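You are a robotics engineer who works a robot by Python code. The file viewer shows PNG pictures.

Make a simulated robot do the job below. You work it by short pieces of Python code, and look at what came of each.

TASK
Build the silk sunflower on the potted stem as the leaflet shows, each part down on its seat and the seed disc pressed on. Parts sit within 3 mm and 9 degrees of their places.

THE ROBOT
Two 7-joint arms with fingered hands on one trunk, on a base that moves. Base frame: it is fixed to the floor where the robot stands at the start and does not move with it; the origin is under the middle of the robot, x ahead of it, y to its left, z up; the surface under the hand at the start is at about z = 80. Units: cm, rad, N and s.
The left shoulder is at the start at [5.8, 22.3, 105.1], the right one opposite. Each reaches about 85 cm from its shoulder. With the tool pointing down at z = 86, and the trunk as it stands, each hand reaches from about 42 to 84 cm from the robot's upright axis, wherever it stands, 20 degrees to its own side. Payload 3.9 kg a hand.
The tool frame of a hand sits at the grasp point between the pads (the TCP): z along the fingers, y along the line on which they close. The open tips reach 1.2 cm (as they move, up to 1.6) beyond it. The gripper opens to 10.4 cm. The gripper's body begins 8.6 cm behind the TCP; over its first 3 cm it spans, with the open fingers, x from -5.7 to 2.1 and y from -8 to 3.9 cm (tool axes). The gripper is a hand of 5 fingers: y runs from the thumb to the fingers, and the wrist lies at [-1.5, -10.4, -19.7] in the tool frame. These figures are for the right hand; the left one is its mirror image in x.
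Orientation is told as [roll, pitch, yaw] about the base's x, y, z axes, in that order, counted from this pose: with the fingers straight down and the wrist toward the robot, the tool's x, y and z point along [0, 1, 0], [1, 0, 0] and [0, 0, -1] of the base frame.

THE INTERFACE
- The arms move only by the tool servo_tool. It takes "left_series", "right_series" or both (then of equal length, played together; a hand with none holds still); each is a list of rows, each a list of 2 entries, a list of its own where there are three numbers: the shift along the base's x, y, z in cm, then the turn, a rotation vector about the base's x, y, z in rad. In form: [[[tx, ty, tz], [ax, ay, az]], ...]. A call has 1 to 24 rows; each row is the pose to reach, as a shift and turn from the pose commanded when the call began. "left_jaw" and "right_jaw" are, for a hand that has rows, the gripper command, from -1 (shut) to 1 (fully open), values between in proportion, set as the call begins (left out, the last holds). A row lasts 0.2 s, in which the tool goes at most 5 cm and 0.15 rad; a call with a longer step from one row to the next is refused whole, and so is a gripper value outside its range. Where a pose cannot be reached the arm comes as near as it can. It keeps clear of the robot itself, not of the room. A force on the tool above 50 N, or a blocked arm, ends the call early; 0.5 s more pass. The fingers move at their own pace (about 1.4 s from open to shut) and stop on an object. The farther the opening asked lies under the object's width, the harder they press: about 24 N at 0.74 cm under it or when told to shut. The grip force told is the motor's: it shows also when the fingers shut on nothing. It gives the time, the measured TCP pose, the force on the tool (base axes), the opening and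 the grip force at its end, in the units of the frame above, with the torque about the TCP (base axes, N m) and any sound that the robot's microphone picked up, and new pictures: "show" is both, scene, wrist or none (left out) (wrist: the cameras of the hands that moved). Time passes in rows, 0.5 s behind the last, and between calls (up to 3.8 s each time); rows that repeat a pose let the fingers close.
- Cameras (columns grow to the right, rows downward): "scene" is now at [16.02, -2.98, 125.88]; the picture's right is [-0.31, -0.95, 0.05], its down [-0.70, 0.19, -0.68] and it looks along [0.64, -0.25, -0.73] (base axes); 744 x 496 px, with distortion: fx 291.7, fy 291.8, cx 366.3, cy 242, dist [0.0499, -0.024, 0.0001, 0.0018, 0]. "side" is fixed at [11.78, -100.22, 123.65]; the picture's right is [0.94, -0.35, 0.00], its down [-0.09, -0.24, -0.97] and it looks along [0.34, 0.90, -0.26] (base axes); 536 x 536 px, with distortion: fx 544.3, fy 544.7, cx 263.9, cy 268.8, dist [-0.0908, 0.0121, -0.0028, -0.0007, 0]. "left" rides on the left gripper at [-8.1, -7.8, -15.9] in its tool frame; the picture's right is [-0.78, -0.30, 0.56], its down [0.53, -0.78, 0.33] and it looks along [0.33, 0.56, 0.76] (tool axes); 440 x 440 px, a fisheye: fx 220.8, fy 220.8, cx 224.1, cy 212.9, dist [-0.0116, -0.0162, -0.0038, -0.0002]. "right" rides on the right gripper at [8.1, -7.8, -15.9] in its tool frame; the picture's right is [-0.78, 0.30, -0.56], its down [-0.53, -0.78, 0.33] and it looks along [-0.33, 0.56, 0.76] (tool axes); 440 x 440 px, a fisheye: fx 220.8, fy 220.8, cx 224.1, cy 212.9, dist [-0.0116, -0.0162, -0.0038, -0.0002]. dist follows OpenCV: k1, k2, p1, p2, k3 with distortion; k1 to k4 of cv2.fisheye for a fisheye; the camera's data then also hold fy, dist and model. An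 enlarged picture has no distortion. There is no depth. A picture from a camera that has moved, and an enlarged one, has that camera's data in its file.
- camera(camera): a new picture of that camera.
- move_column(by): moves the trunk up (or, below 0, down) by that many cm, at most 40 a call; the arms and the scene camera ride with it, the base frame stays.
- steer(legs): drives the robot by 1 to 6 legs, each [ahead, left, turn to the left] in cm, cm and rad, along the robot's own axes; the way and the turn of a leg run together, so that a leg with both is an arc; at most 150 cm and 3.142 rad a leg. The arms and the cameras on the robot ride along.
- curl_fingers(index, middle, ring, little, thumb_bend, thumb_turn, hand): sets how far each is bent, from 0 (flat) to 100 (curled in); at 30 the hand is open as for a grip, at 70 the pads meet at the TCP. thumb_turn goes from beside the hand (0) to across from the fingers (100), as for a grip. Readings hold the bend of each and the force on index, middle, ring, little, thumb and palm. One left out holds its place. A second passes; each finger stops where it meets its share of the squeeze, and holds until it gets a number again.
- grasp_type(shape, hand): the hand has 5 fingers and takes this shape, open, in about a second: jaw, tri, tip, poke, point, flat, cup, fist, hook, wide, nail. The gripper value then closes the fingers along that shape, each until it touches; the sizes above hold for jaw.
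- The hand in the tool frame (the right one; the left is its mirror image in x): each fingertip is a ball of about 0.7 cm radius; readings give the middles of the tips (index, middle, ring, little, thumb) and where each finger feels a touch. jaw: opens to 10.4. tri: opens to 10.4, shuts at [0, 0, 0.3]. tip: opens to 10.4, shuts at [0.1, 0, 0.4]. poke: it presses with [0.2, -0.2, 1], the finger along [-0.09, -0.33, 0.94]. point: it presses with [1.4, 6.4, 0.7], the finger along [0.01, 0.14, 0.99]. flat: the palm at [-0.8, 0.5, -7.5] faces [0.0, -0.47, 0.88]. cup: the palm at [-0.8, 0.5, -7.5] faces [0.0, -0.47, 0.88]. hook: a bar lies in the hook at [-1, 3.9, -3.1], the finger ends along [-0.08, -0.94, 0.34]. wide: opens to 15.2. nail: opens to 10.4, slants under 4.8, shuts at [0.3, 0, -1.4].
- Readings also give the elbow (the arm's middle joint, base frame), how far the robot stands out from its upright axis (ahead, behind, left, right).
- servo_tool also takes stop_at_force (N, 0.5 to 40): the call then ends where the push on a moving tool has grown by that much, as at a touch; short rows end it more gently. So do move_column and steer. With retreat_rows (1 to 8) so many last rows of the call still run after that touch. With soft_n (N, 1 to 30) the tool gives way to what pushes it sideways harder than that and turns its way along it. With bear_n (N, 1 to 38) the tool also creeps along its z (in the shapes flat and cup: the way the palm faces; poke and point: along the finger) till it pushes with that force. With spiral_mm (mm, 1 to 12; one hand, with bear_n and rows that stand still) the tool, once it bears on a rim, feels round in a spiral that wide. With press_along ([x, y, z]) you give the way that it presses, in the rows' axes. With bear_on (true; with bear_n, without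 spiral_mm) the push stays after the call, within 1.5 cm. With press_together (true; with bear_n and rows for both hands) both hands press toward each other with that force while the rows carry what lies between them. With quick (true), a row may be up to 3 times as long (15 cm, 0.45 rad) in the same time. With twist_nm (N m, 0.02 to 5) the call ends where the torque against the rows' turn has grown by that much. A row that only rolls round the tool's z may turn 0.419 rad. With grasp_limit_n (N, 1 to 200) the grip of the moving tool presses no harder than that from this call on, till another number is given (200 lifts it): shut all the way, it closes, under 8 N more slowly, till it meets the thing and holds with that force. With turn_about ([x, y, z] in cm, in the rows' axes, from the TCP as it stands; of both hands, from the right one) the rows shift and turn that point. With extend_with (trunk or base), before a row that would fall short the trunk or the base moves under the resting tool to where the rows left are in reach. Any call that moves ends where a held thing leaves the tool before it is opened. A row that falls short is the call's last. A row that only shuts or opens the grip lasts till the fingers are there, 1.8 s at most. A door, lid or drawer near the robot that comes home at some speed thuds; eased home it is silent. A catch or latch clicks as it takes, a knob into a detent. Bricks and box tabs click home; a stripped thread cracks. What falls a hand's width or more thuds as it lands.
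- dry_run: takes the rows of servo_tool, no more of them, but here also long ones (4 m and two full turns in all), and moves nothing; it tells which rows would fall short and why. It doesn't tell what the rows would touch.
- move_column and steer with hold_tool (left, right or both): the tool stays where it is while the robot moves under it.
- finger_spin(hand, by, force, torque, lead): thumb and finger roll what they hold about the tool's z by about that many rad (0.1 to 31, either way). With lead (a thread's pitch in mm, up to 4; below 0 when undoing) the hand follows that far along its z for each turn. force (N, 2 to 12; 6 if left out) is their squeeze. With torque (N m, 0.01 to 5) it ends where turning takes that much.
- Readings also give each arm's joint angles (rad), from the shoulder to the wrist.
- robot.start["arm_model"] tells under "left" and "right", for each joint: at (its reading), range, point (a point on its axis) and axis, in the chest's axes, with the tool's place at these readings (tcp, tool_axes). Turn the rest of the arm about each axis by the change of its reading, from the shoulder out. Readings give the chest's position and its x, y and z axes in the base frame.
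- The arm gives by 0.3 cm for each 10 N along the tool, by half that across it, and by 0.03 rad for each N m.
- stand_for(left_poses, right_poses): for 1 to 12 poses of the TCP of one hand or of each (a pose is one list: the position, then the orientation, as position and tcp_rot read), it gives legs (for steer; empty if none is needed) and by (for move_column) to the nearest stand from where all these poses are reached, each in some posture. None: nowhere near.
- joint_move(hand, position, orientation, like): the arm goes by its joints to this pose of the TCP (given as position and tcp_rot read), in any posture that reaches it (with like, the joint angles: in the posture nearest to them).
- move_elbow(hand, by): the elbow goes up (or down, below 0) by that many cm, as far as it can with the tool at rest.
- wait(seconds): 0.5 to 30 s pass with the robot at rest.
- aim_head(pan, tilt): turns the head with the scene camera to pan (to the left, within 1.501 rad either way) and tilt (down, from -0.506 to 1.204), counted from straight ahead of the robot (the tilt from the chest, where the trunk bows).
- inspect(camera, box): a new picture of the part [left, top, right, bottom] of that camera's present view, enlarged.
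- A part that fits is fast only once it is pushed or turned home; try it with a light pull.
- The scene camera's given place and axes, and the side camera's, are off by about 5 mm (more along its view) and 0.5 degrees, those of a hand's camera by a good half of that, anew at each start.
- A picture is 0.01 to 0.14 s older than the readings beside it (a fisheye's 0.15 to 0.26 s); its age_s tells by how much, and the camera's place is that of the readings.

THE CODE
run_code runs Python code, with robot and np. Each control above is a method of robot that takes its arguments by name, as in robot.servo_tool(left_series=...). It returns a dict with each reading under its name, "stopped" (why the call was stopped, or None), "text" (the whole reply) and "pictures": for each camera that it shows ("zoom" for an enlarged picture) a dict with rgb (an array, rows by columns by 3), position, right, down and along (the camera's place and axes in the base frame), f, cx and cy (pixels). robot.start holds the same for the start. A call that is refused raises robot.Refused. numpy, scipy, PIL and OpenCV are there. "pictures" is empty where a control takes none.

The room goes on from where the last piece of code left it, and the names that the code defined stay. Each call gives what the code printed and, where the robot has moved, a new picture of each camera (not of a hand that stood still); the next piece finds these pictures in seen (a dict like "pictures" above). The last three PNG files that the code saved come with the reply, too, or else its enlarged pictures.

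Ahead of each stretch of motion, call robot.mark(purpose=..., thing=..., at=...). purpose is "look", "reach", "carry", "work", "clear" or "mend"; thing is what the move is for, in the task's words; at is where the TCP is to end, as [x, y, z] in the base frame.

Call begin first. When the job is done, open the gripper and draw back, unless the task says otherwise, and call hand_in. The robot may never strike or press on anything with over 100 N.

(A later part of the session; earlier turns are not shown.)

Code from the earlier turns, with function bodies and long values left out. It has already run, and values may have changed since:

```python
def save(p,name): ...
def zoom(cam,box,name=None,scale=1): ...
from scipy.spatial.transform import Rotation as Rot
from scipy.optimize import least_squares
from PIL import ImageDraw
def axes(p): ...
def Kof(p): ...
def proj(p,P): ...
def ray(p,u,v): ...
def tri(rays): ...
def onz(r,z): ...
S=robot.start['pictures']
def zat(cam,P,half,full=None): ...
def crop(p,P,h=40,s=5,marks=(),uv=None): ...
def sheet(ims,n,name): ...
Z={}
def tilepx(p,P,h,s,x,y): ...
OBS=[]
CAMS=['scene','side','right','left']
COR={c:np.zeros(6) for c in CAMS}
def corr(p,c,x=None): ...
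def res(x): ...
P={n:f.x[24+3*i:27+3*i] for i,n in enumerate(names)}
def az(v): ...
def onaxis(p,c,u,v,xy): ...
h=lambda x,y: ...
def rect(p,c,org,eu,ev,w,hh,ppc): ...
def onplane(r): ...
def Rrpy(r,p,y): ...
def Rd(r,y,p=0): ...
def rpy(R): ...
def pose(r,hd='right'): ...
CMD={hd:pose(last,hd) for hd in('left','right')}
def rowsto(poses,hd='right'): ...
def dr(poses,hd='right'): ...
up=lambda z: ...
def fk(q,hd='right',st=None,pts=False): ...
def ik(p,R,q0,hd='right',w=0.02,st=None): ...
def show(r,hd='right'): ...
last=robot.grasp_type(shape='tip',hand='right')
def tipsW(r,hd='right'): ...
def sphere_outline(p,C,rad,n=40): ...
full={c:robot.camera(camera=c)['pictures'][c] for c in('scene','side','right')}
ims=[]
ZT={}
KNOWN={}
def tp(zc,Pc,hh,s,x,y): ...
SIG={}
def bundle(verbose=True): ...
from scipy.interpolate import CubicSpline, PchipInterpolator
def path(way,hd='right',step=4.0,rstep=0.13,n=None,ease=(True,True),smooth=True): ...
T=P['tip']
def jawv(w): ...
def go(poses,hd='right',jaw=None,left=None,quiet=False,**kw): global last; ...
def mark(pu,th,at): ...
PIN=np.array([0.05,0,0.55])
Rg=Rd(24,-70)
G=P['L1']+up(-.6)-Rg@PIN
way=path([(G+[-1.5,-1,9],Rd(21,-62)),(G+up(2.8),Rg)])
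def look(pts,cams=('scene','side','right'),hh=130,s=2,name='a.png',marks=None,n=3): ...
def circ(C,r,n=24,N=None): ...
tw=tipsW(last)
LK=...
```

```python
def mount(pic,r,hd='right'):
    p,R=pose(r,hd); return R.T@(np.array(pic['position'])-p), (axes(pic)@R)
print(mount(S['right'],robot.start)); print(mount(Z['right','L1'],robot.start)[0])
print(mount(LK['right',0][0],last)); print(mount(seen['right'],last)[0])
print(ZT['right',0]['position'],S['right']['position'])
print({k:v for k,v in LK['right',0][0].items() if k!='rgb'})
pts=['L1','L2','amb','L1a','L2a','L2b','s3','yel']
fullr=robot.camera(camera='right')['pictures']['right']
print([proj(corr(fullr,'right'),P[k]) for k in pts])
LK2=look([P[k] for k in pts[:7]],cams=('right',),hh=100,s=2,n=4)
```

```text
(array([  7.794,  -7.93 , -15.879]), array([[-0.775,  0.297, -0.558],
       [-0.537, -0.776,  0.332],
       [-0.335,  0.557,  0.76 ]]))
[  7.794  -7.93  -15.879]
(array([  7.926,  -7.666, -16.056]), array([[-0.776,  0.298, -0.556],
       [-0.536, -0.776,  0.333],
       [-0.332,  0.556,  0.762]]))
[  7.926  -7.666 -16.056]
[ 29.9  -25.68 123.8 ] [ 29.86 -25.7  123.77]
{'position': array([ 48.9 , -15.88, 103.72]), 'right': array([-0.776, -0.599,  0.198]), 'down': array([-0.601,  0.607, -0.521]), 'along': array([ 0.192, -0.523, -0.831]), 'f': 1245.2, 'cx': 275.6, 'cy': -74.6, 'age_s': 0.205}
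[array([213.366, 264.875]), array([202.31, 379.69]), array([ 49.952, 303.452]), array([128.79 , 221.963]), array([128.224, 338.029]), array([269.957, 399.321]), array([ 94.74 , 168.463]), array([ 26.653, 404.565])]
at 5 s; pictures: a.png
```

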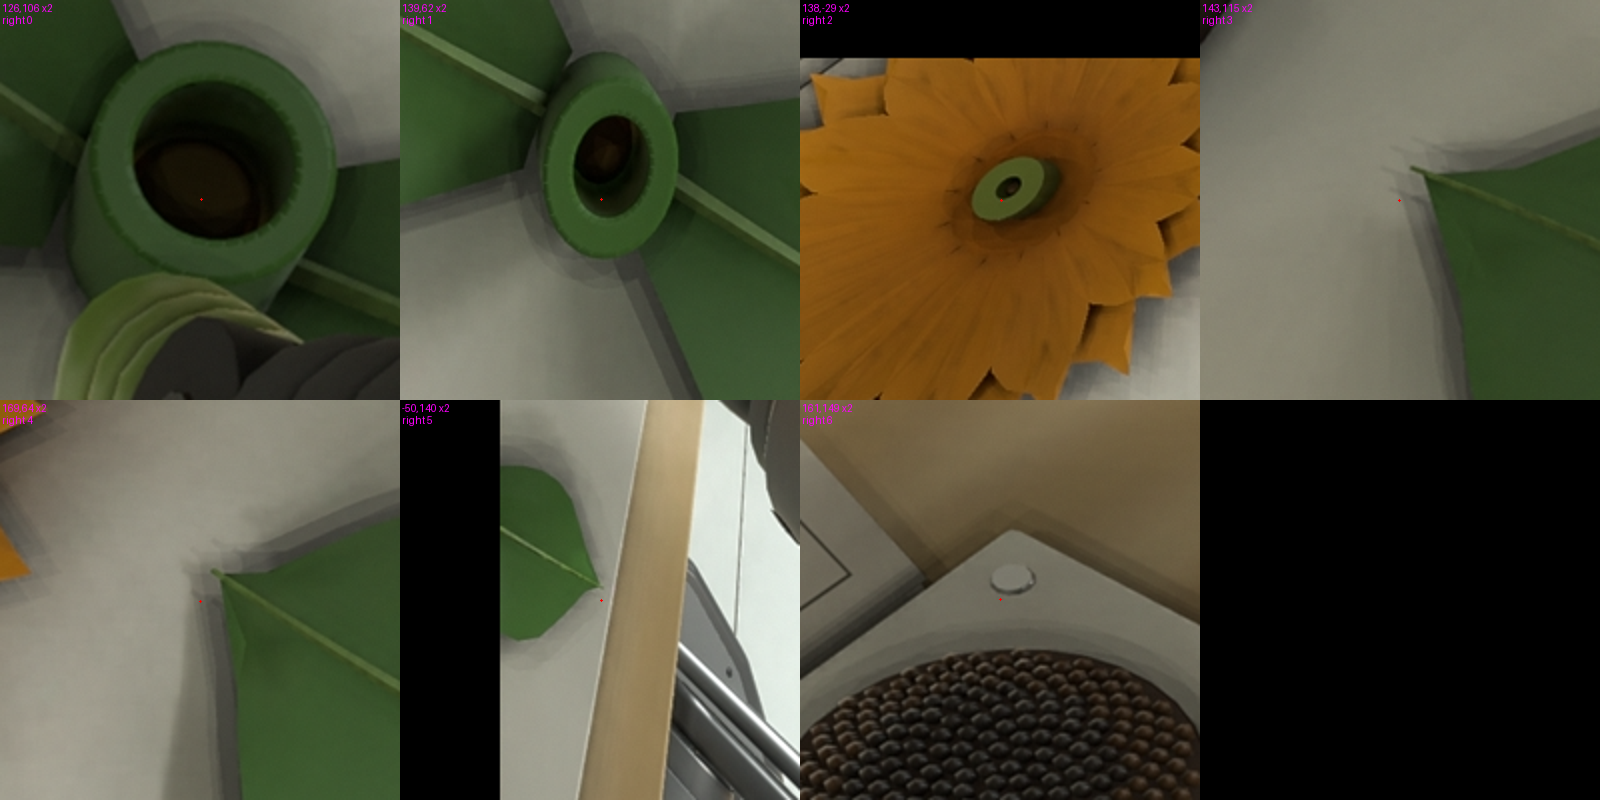

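```python
def lk(L,key,x,y):
    z,zc,X,hh,s=L[key]; return z,tilepx(zc,X,hh,s,x,y)
def pnp(c,obs,prior=(.25,.006)):
    def f(x):
        out=[]
        for X,(z,uv) in obs:
            o,d=ray(corr(z,c,x),*uv); out+=list(np.cross(X-o,d)/.025)
        return np.r_[out,(x[:3]-COR[c][:3])/prior[0],(x[3:]-COR[c][3:])/prior[1]]
    s=least_squares(f,COR[c],loss='soft_l1',f_scale=2); print('pnp',c,s.x[:3],np.degrees(s.x[3:]),'res',np.linalg.norm(s.fun[:-6].reshape(-1,3),axis=1)*.025); return s.x
px=[(217,160),(611,167),(1008,187),(1411,168),(212,570),(603,588),(1012,577)]
xr=pnp('right',[(P[k],lk(LK2,('right',j),*px[j])) for j,k in enumerate(pts[:7])])
camT=corr(fullr,'right',xr); print(camT['position'],mount(camT,last))
pc,Rc=CMD['right']; print('vs cmd',Rc.T@(camT['position']-pc))
camT0=corr(S['right'],'right'); print(mount(camT0,robot.start))
COR['right_old']=COR['right'].copy(); COR['right']=xr
LK3=look([tw[0],tw[4]],cams=('right','side'),marks=lambda z:[(proj(z,circ(P['L1'],1.05)),(255,0,0)),(sphere_outline(z,tw[0],.7),(255,255,0)),(sphere_outline(z,tw[4],.78),(255,255,0))],hh=130,n=2)
```

```text
pnp right [-0.404  0.054  0.372] [-0.263  0.074 -0.341] res [0.021 0.011 0.026 0.043 0.005 0.012 0.01 ]
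[ 49.253 -15.799 103.303] (array([  8.088,  -7.622, -15.531]), array([[-0.773,  0.302, -0.559],
       [-0.539, -0.777,  0.326],
       [-0.335,  0.553,  0.763]]))
vs cmd [  8.165  -7.752 -15.519]
(array([  7.981,  -7.572, -15.476]), array([[-0.772,  0.299, -0.56 ],
       [-0.539, -0.776,  0.328],
       [-0.337,  0.555,  0.761]]))
at 5 s; pictures: a.png
```

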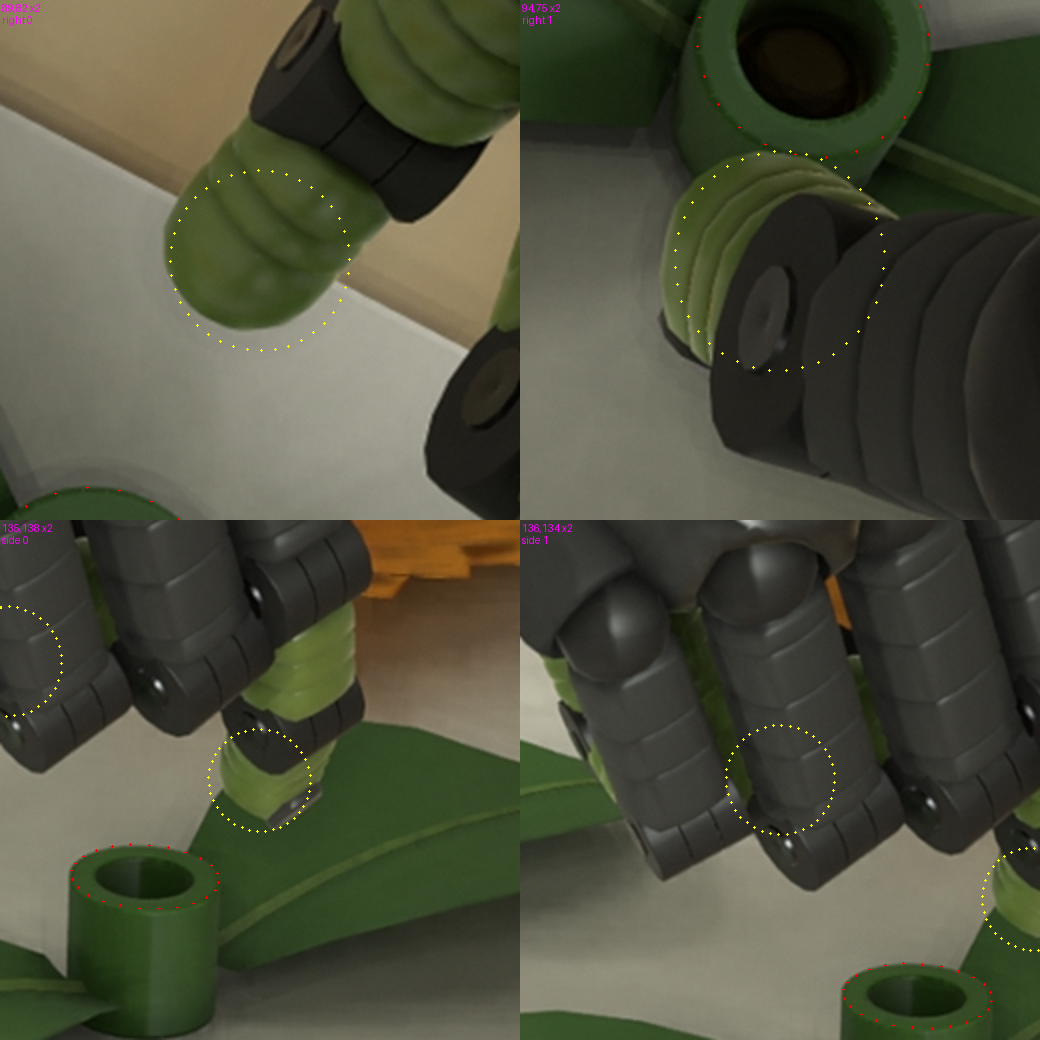

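```python
p0,Rg=CMD['right']; G=p0+[.12,-.09,-3.0]
mark('reach','large leaf pair',G)
go([(p0+[.08,-.06,-.9],Rg),(p0+[.12,-.09,-2.1],Rg),(G+up(.2),Rg),(G,Rg)],stop_at_force=4)
if not last['stopped']:
    go([(G,Rg)],jaw=-1,grasp_limit_n=9)
    print(last['text'])
    tw=tipsW(last); print(tw[[0,4]])
    LK=look([P['L1']],cams=('side','right'),marks=lambda z:[(proj(z,circ(P['L1'],1.05)),(255,0,0))],hh=170,n=2)
```

```text
stopped: None | t 6.2 | pos [50.9, -23.43, 82.9] rpy [ 23.663  -0.172 -70.015] F [0.6, 0.9, 0.3] M [-0.01, 0.03, 0.02] w 3.56 grip 0.1
  tips [[-0.02, 2.36, 0.43], [-0.87, -0.47, -4.69], [-2.55, -0.68, -5.56], [-3.59, -0.76, -6.21], [-0.01, -2.53, 0.25]] ff [0.0, 0.0, 0.0, 0.1, 0.0, 0.1] bend [56.0, 93.0, 95.0, 96.0, 57.0, 100.0]
  q [-0.937, 2.459, 0.859, 2.164, 1.009, -1.482, 2.899] elbow [29.86, -42.07, 115.35] chest [2.07, -0.02, 105.47] base [0.11, 0.06, -0.006]
   ["right joints allow a turn about the tool's z of: [0.349, -6.283]"]
  meas-cmd [-0.046  0.136  0.095] [-0.277  0.258 -0.016]
stopped: None | t 7.6 | pos [50.9, -23.42, 82.91] rpy [ 23.663  -0.057 -70.015] F [-0.7, 0.2, -0.9] M [0.02, 0.02, -0.02] w 2.01 grip 8.8
  tips [[-0.01, 1.61, 0.28], [-0.94, -0.3, -4.96], [-2.55, -0.67, -5.85], [-3.64, -0.79, -6.34], [-0.02, -1.4, 0.32]] ff [6.5, 0.0, 0.0, 0.1, 6.3, 0.0] bend [63.0, 94.0, 97.0, 98.0, 64.0, 100.0]
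  q [-0.937, 2.459, 0.859, 2.164, 1.011, -1.482, 2.899] elbow [29.86, -42.07, 115.35] chest [2.08, -0.02, 105.47] base [0.11, 0.06, -0.006]
   ["right joints allow a turn about the tool's z of: [0.349, -6.283]"]
  meas-cmd [-0.046  0.146  0.105] [-0.169  0.297 -0.016]
time: 7.6
left_position: [53.44, 9.6, 112.19]
left_tcp_rot: [0.001, 0.002, 0.0]
left_wrist_force: [-0.3, -0.2, -0.7]
left_mean force: [0.03, 0.07, 0.0]
left_ft_torque: [-0.03, 0.02, 0.0]
left_gripper_width: 10.38
left_finger_force: 0.0
left_shape: jaw
left_bend: [30.0, 30.0, 30.0, 30.0, 30.0, 97.0]
left_finger forces: [0.0, 0.1, 0.1, 0.0, 0.0, 0.1]
left_fingertips: [[-0.53, 5.82, 0.25], [1.08, 5.89, 0.44], [2.76, 6.1, 0.0], [4.31, 5.68, -1.87], [0.02, -5.88, 0.15]]
left_joint angles: [2.084, 0.457, -1.152, 1.583, -1.848, 1.847, -2.114]
left_elbow: [34.19, 35.32, 115.76]
right_position: [50.9, -23.42, 82.91]
right_tcp_rot: [0.413, -0.001, -1.222]
right_wrist_force: [-0.7, 0.2, -0.9]
right_mean force: [0.02, -0.07, 0.12]
right_ft_torque: [0.02, 0.02, -0.02]
right_gripper_width: 2.01
right_finger_force: 8.8
right_shape: tip
right_bend: [63.0, 94.0, 97.0, 98.0, 64.0, 100.0]
right_finger forces: [6.5, 0.0, 0.0, 0.1, 6.3, 0.0]
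right_fingertips: [[-0.01, 1.61, 0.28], [-0.94, -0.3, -4.96], [-2.55, -0.67, -5.85], [-3.64, -0.79, -6.34], [-0.02, -1.4, 0.32]]
right_touch: [[0.05, 1.24, 0.3], -, -, -, [0.13, -0.88, 0.29]]
right_joint angles: [-0.937, 2.459, 0.859, 2.164, 1.011, -1.482, 2.899]
right_elbow: [29.86, -42.07, 115.35]
right joints allow a turn about the tool's z of: [0.349, -6.283]
trunk travel left (down, up): [-17.5, 21.6]
robot x, y, heading: [0.11, 0.06, -0.006]
stands out: [61.0, 42.4, 42.7, 49.5]
chest position: [2.08, -0.02, 105.47]
chest axes: [[0.9853, 0.0001, -0.171], [0.0, 1.0, 0.0005], [0.171, -0.0005, 0.9853]]
head pan, tilt: [-0.321, 0.654]
[[ 51.547 -24.898  82.651]
 [ 50.525 -22.067  82.607]]
at 8 s; pictures: scene, right, side, a.png
```

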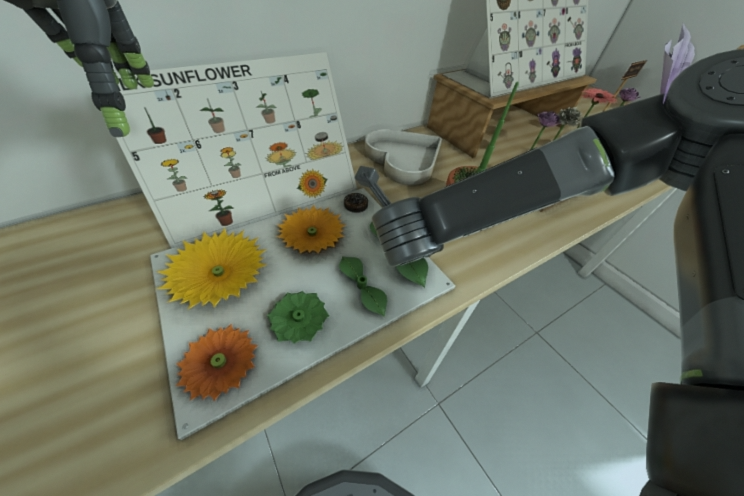

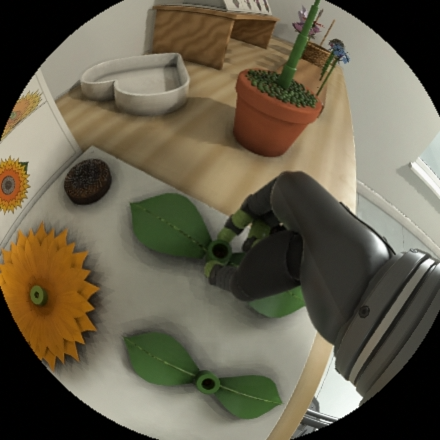

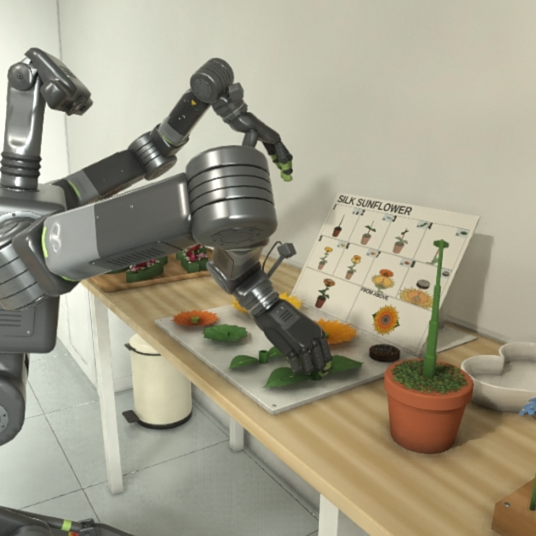

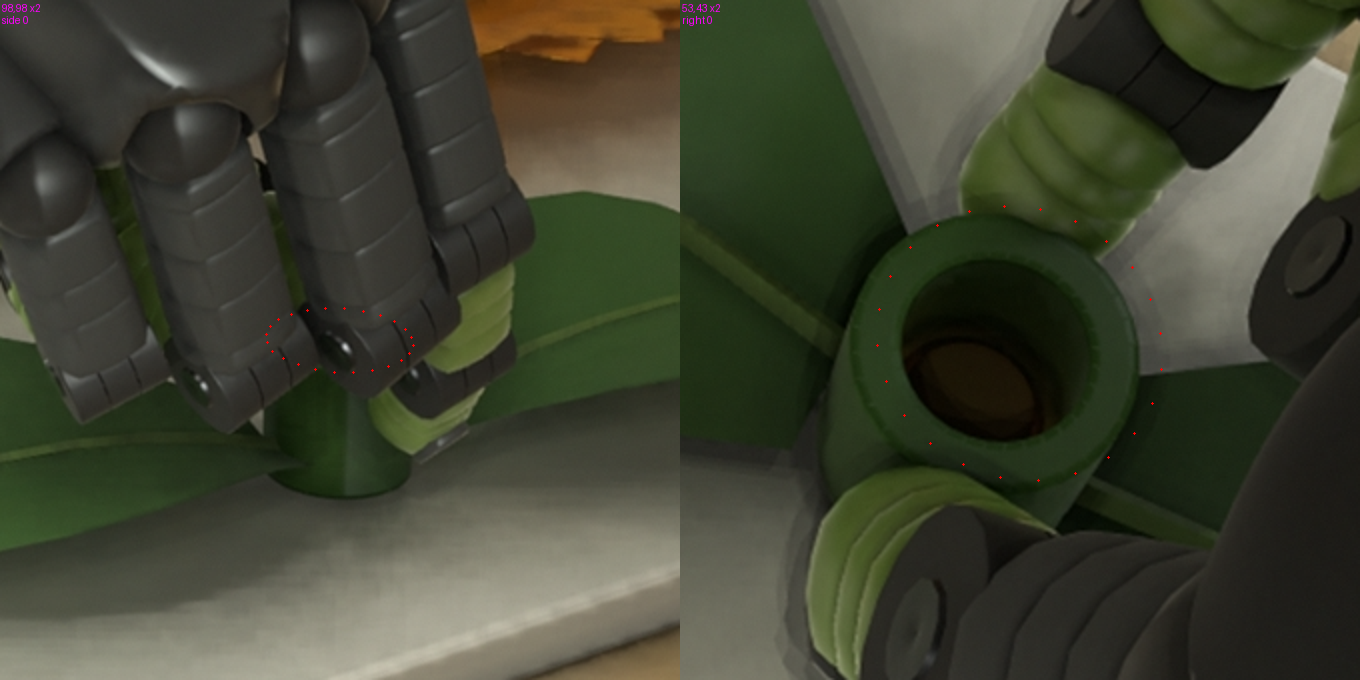

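```python
G,Rg=CMD['right']; HUB=Rg.T@(P['L1']-G); print(HUB)
zL1_grip=LK['right',0]
T=P['tip']; Rp=Rd(24,20); H=T+up(.9+2.06)-Rp@HUB
lift=[(G+up(.4),Rg),(G+up(1.2),Rg),(G+up(2.6),Rg)]
sv=CMD['right']; CMD['right']=lift[-1]
way=lift+path([(G+[0,0,8],Rd(24,-62)),(np.array([51.5,-27,106]),Rd(24,-20)),(np.array([54,-34,H[2]+1.3]),Rd(24,5)),(H+[-.6,1.5,.6],Rd(24,18)),(H,Rp)],ease=(False,True)); CMD['right']=sv
print(len(way)); 
for p,R in way: print(p,np.degrees(rpy(R)))
dr(way)
```

```text
[ 0.3   -0.126 -0.214]
18
[ 50.946 -23.566  83.205] [ 24.   0. -70.]
[ 50.946 -23.566  84.005] [ 24.   0. -70.]
[ 50.946 -23.566  85.405] [ 24.   0. -70.]
[ 50.946 -23.566  89.18 ] [ 24.      0.    -64.769]
[ 50.953 -23.618  92.761] [ 24.      0.    -58.001]
[ 50.994 -23.913  95.742] [ 24.      0.    -50.971]
[ 51.064 -24.4    98.337] [ 24.      0.    -43.941]
[ 51.161 -25.031 100.696] [ 24.      0.    -36.911]
[ 51.283 -25.779 102.922] [ 24.     0.   -29.88]
[ 51.432 -26.629 105.106] [ 24.     0.   -22.85]
[ 51.672 -27.678 107.414] [ 24.     0.   -15.82]
[ 52.213 -29.289 109.938] [24.    0.   -8.79]
[ 53.007 -31.417 112.127] [24.    0.   -1.76]
[ 54.046 -34.118 113.131] [24.    0.    5.27]
[ 55.531 -37.554 112.99 ] [24.     0.    11.146]
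[ 57.073 -40.985 112.668] [24.     0.    15.732]
[ 58.015 -43.211 112.278] [24.     0.    18.726]
[ 58.398 -44.178 111.831] [24.  0. 20.]
every row is in reach
right fingertips at the last pose, as now bent (base frame): [[59.7, -43.4, 111.6], [58.8, -46.9, 116.0], [59.2, -48.7, 116.2], [59.5, -49.9, 116.3], [56.9, -44.5, 111.6]]
at 8 s; pictures: scene, side
```

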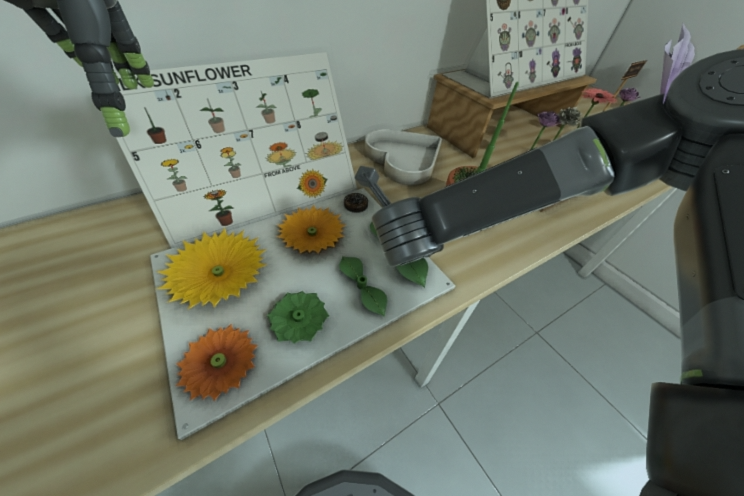

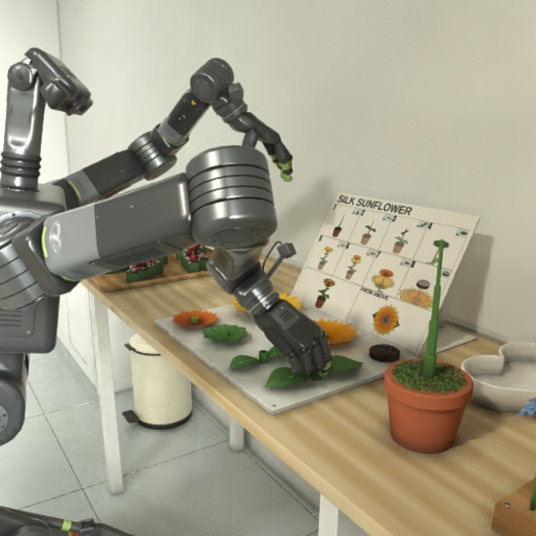

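```python
mark('carry','large leaf pair',H+up(-18.9))
go(way)
p,R=CMD['right']; hub=p+R@HUB
LK=look([T+up(1.3)],marks=lambda z:[(proj(z,circ(hub,1.05)),(255,0,0)),(proj(z,circ(hub-up(2.06),1.05)),(255,0,0)),(proj(z,T),(255,255,0))],hh=170,n=2)
```

```text
stopped: None | t 11.7 | pos [58.4, -44.16, 111.89] rpy [24.007 -0.115 19.882] F [0.5, 0.1, -0.5] M [0.01, 0.02, 0.02] w 1.95 grip 9.1
  tips [[0.14, 1.6, 0.37], [-0.89, -0.23, -5.72], [-2.5, -0.45, -6.45], [-3.64, -0.57, -6.97], [-0.05, -1.42, 0.14]] ff [6.8, 0.1, 0.0, 0.1, 6.8, 0.0] bend [63.0, 100.0, 100.0, 100.0, 64.0, 100.0]
  q [-0.829, 2.327, 1.265, 0.503, 2.34, -1.623, -0.401] elbow [25.93, -44.78, 117.7] chest [2.06, -0.2, 105.78] base [0.11, 0.06, -0.006]
   ["right joints allow a turn about the tool's z of: [1.571, 0.0]"]
  meas-cmd [0.002 0.018 0.059] [ 0.046 -0.105 -0.118]
at 12 s; pictures: scene, right, side, a.png
```

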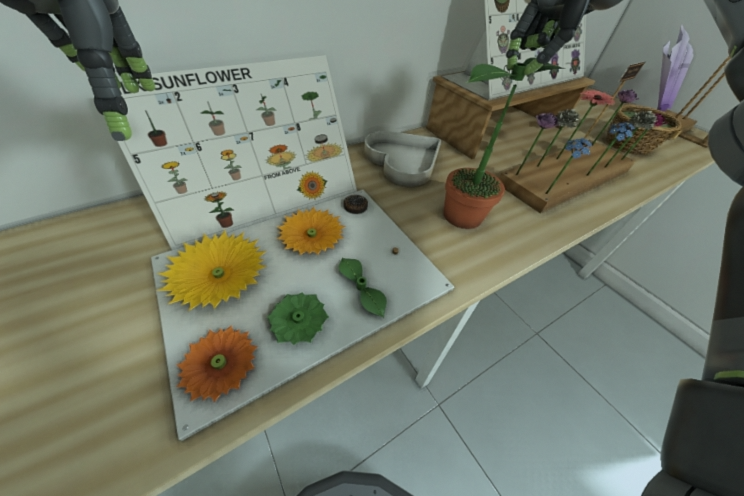

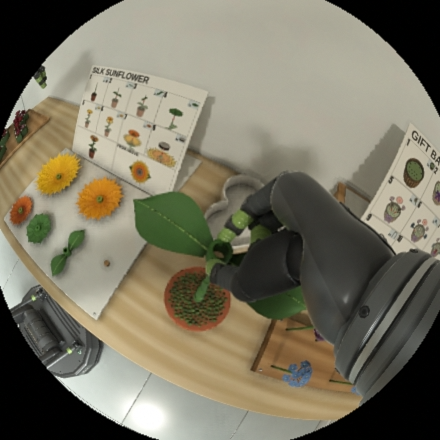

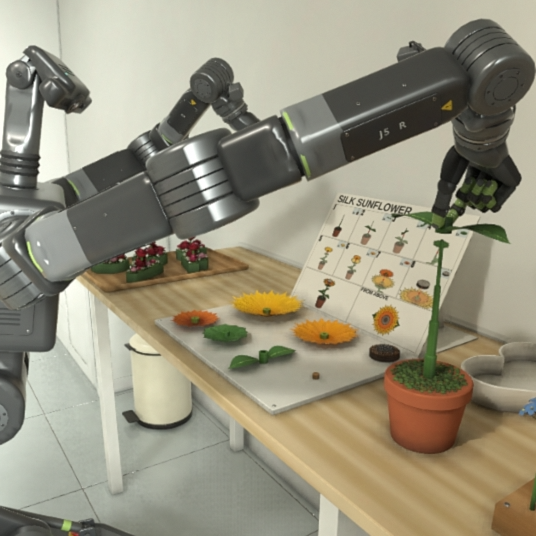

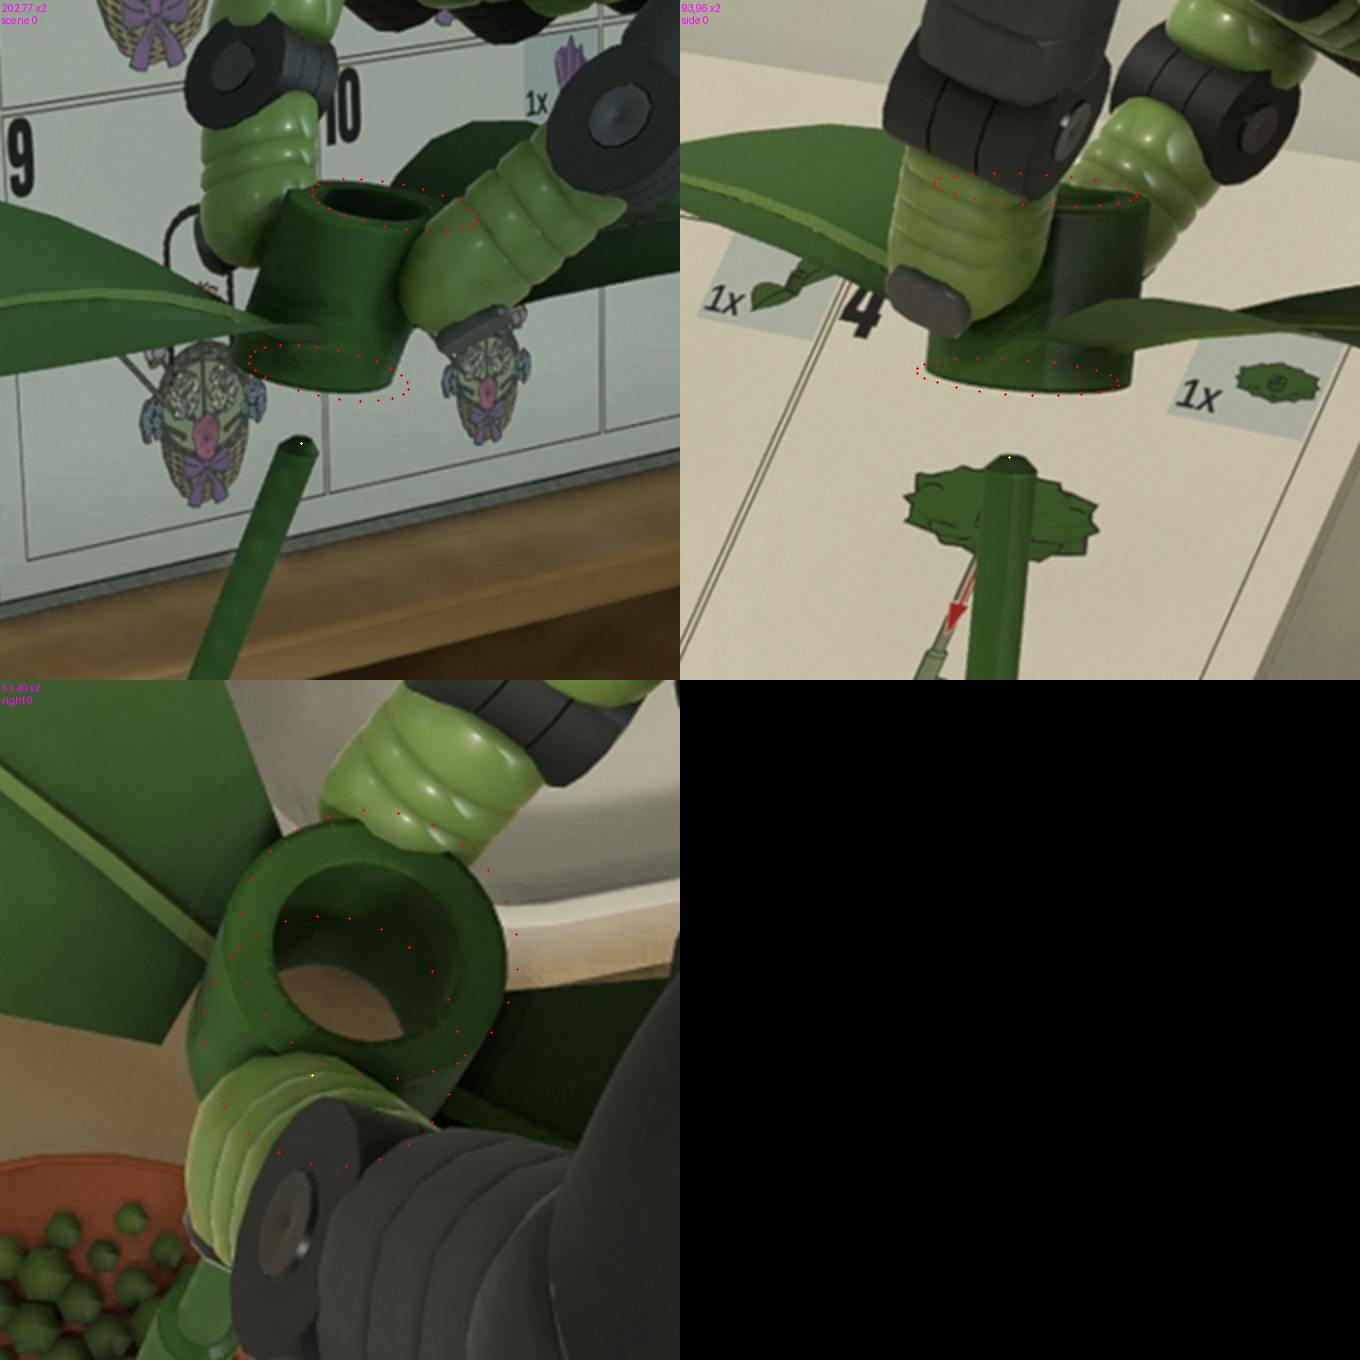

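```python
la=hub+Rot.from_euler('z',90,degrees=True).apply(P['L1a']-P['L1']); lb=hub+Rot.from_euler('z',90,degrees=True).apply(P['L1b']-P['L1'])
LA=look([T+up(1.3)],cams=('scene','side'),marks=lambda z:[],hh=95,s=4,n=2,name='a.png')
LB=look([la,lb,np.array([*T[:2],102.8]),np.array([*T[:2],92.8])],cams=('scene','side'),hh=60,s=3,n=4,name='b.png')
```

```text
at 12 s; pictures: a.png, b.png
```

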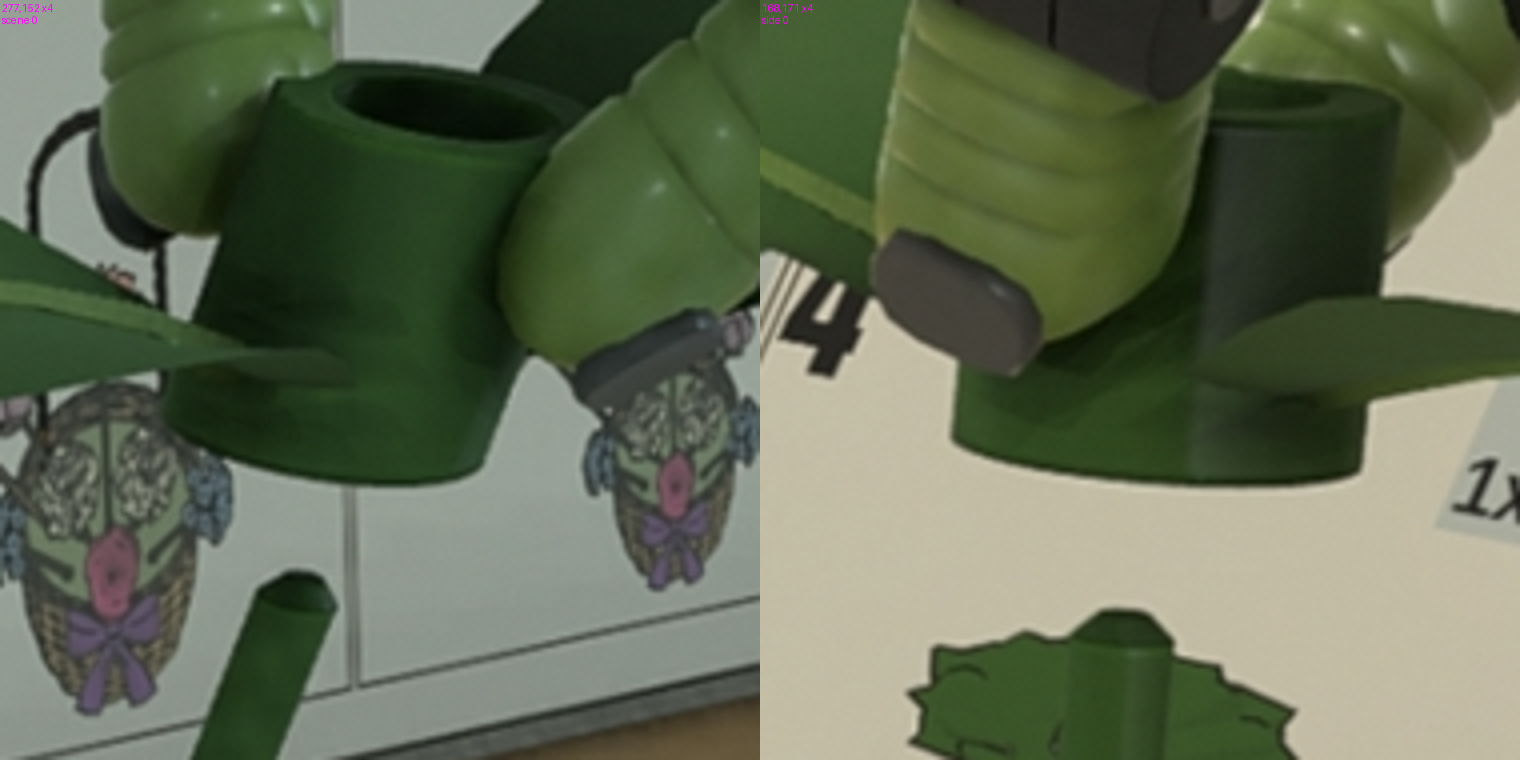

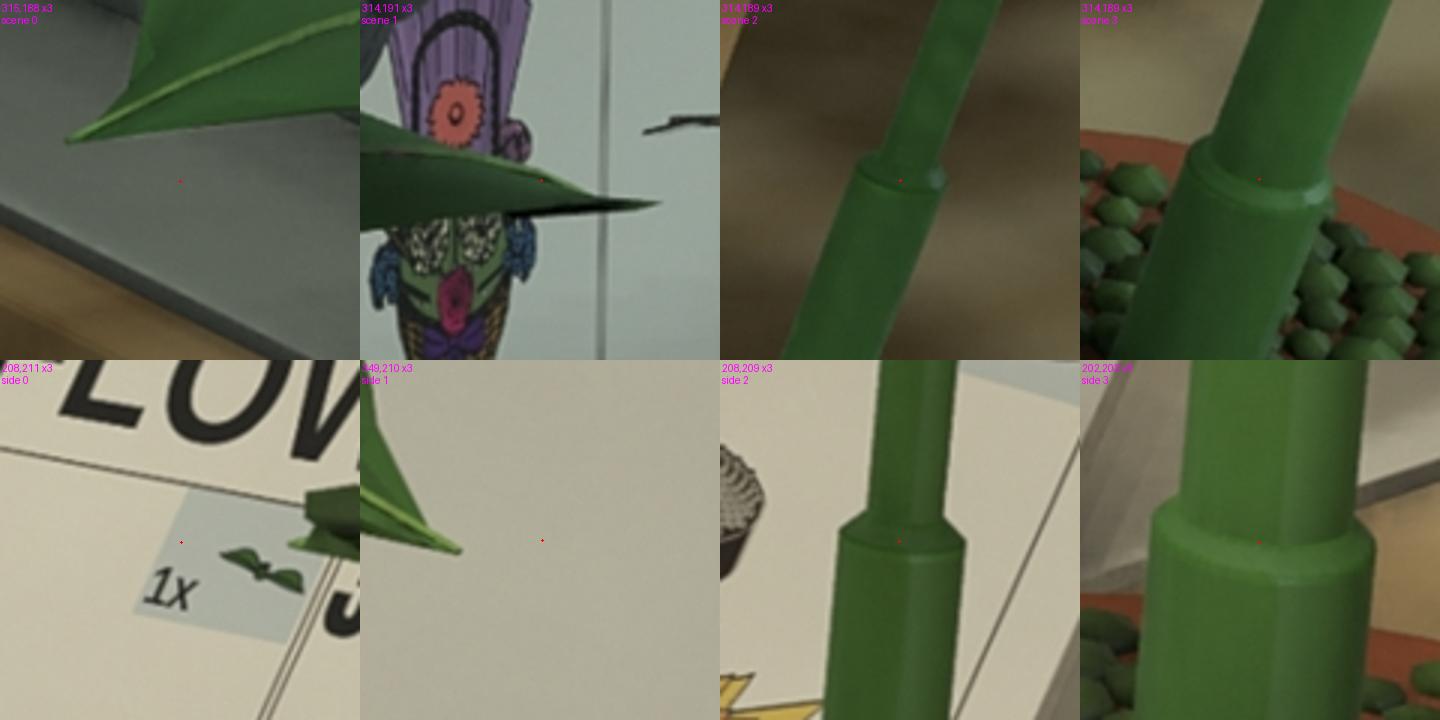

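```python
def linedist(o,d,C,a):
    n=np.cross(d,a); n/=np.linalg.norm(n); return (o-C)@n
def rimdist(o,d,C,a,r):
    e1=np.cross(a,[1,0,0.]); e1/=np.linalg.norm(e1); e2=np.cross(a,e1); t=np.linspace(0,2*np.pi,1440)
    Q=C+r*(np.outer(np.cos(t),e1)+np.outer(np.sin(t),e2)); dist=np.linalg.norm(np.cross(Q-o,d),axis=1)
    X=o+d*((C-o)@a)/(d@a); return dist.min()*np.sign(np.linalg.norm(X-C)-r)
def R_of(L,key,x,y,sh=None):
    z,uv=lk(L,key,x,y); o,d=ray(corr(z,key[0]),*uv)
    return (o+(SH[key[0]] if key[0] in SH else 0)),d
SH={}
def stemshift(L,key,edges,top=None,zref=None):
    """shift of a camera so that the stem's picture falls on its model"""
    SH.pop(key[0],None); rs=[R_of(L,key,*e) for e in edges]
    m=np.mean([linedist(o,d,T,np.array([0,0,1.])) for o,d in rs]); d=np.mean([r[1] for r in rs],0); n=np.cross(d,[0,0,1.]); n/=np.linalg.norm(n)
    s=-m*n
    if top is not None:
        o,d=R_of(L,key,*top); v=np.cross(n,d); s=s+v*((T-o)@v)
    SH[key[0]]=s; print('shift',key[0],s,[round(linedist(o+s,d,T,np.array([0,0,1.])),3) for o,d in rs])
def fitpart(C0,Rp0,sil=(),rims=(),ptsl=(),tiltprior=.05):
    """C: hub top centre; Rp: part axes"""
    def f(x):
        C=C0+x[:3]; R=Rot.from_rotvec(x[3:]).as_matrix()@Rp0; a=R[:,2]; out=[]
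        for (o,d),r in sil: out.append(abs(linedist(o,d,C,a))-r)
        for (o,d),zl,r in rims: out.append(rimdist(o,d,C+a*zl,a,r))
        for (o,d),X in ptsl: out+=list(np.cross(C+R@np.array(X)-o,d))
        return np.r_[np.array(out)/.015,x[3:5]/tiltprior,x[5]/.3,x[:3]/1.]
    s=least_squares(f,np.zeros(6),loss='soft_l1',f_scale=2,x_scale=[1,1,1,.1,.1,.1],diff_step=None); x=s.x
    C=C0+x[:3]; R=Rot.from_rotvec(x[3:]).as_matrix()@Rp0
    print('res',np.round(s.fun[:-6]*.015,2)); print('top',C,'axis',R[:,2],'tilt deg',np.degrees(np.arccos(R[2,2])),'yaw',az(R[:,0])); return C,R
def Rz(a): return Rot.from_euler('z',a,degrees=True).as_matrix()
sc,sd=('scene',0),('side',0)
stemshift(LA,sc,[(257,595),(192,755),(337,610),(274,755)],(303,577)); stemshift(LA,sd,[(1068,645),(1174,648)],(1125,611))
sil=[(R_of(LA,sc,*q),1.045) for q in[(275,92),(196,310),(165,400),(527,357),(484,462)]]+[(R_of(LA,sd,*q),1.045) for q in[(960,370),(952,435),(1400,108),(1382,280),(1363,462)]]
rims=[(R_of(LA,sc,*q),-2.0,1.03) for q in[(250,462),(320,480),(400,486),(450,481)]]+[(R_of(LA,sd,*q),-2.0,1.03) for q in[(1000,462),(1100,479),(1220,488),(1320,483)]]
A_=[10.49,0,-1.49];B_=[-10.49,0,-1.49]
ptsl=[(R_of(LA,sc,447,107),[0,0,0]),(R_of(LB,('scene',0),65,143),A_),(R_of(LB,('scene',1),661,203),B_),(R_of(LB,('side',0),288,545),A_),(R_of(LB,('side',1),463,552),B_)]
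C,Rpart=fitpart(hub,Rz(102.6),sil,rims,ptsl)
print('bottom-T',C-2*Rpart[:,2]-T)
for key,e in ((('scene',2),[(858,165),(947,188)]),(('scene',3),[(1190,155),(1333,197)]),(('side',2),[(839,535),(966,543)]),(('side',3),[(1152,520),(1376,550)])):
    print(key,[round(linedist(*R_of(LB,key,*q),T,np.array([0,0,1.])),3) for q in e])
```

```text
shift scene [-0.02   0.002 -0.053] [np.float64(-0.254), np.float64(-0.274), np.float64(0.282), np.float64(0.246)]
shift side [-0.019  0.009 -0.026] [np.float64(-0.275), np.float64(0.275)]
res [ 0.02  0.03  0.03  0.02  0.    0.02  0.03  0.01  0.01  0.02 -0.01  0.   -0.    0.    0.02  0.01  0.01  0.01 -0.   -0.   -0.01  0.   -0.01  0.01
 -0.14  0.01 -0.41  0.02  0.    0.06 -0.01 -0.01 -0.05]
top [ 58.46  -43.923 112.047] axis [0.016 0.008 1.   ] tilt deg 1.0495897720782372 yaw 96.89433112121306
bottom-T [0.211 0.106 0.858]
('scene', 2) [np.float64(-0.429), np.float64(0.457)]
('scene', 3) [np.float64(-0.822), np.float64(0.84)]
('side', 2) [np.float64(-0.451), np.float64(0.451)]
('side', 3) [np.float64(-0.834), np.float64(0.842)]
at 12 s; pictures: none, as the robot has not moved
```

```python
ptsl=[ptsl[i] for i in(0,1,3,4)]
C,Rpart=fitpart(hub,Rz(102.6),sil,rims,ptsl)
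scn=corr(seen['scene'] if 'scene' in seen else robot.camera(camera='scene')['pictures']['scene'],'scene')
scn=corr(robot.camera(camera='scene')['pictures']['scene'],'scene'); rgt=corr(robot.camera(camera='right')['pictures']['right'],'right'); sdn=corr(S['side'],'side')
print('blue',tri([ray(scn,578,148),ray(rgt,298,374)]))
for nm,b,t in (('purple',(517,172),(546,120)),('blue',(548,192),(578,148)),('dark',(539,165),(566,118))):
    B=onz(ray(scn,*b),82.4); o,d=ray(scn,*t); s=np.dot(B[:2]-o[:2],d[:2])/np.dot(d[:2],d[:2]); print(nm,B,o+s*d,np.linalg.norm(B[:2]-T[:2]))
zoom('scene',[430,60,640,220],'a.png',1.5)
```

```text
res [ 0.01  0.02  0.01  0.03  0.02  0.02  0.03  0.01  0.01  0.02 -0.01 -0.   -0.    0.    0.01  0.01  0.01  0.01 -0.01 -0.   -0.02  0.01 -0.01  0.04
  0.    0.    0.02  0.01 -0.01 -0.01]
top [ 58.466 -43.915 112.043] axis [0.014 0.006 1.   ] tilt deg 0.8987386106032191 yaw 97.24035323373872
blue (array([ 55.943, -65.248,  96.123]), [0.205, 0.205])
purple [ 67.991 -66.106  82.4  ] [ 67.633 -66.396  96.805] 24.129368956078487
blue [ 58.301 -67.971  82.4  ] [ 58.038 -68.14   94.611] 23.926437853723673
dark [ 69.347 -74.574  82.4  ] [ 69.277 -74.626  95.713] 32.495144155895204
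at 12 s; pictures: a.png
```

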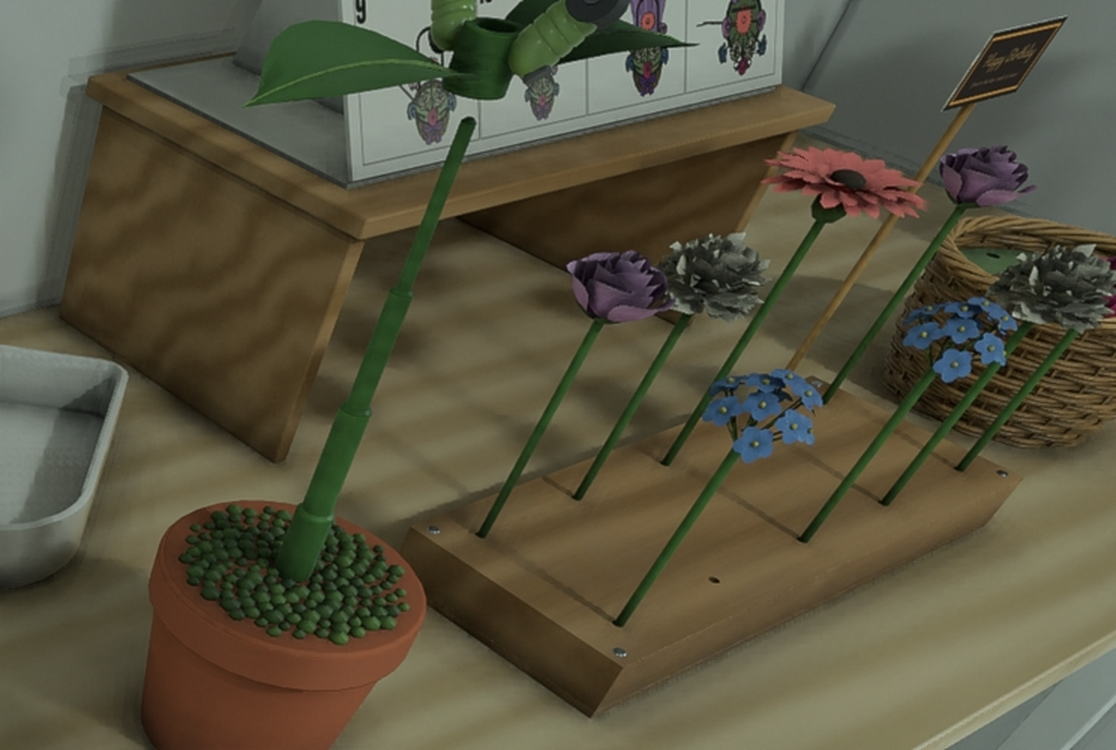

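```python
Xb,e=tri([R_of(LB,('scene',1),661,203),R_of(LB,('side',1),463,552)]); print(Xb-C,e,np.linalg.norm((Xb-C)[:2]),az(C-Xb))
Xa,e=tri([R_of(LB,('scene',0),65,143),R_of(LB,('side',0),288,545)]); print(Xa-C,e,np.linalg.norm((Xa-C)[:2]),az(Xa-C))
LB2=look([C+Rpart@A_,C+Rpart@B_],cams=('scene','side'),hh=110,s=3,n=2,name='b.png')
```

```text
[  0.953 -10.768  -1.335] [0.0, 0.0] 10.810170439026859 95.05876706523146
[-1.331 10.44  -1.535] [0.006, 0.006] 10.52456798835347 97.26354360592016
at 12 s; pictures: b.png
```

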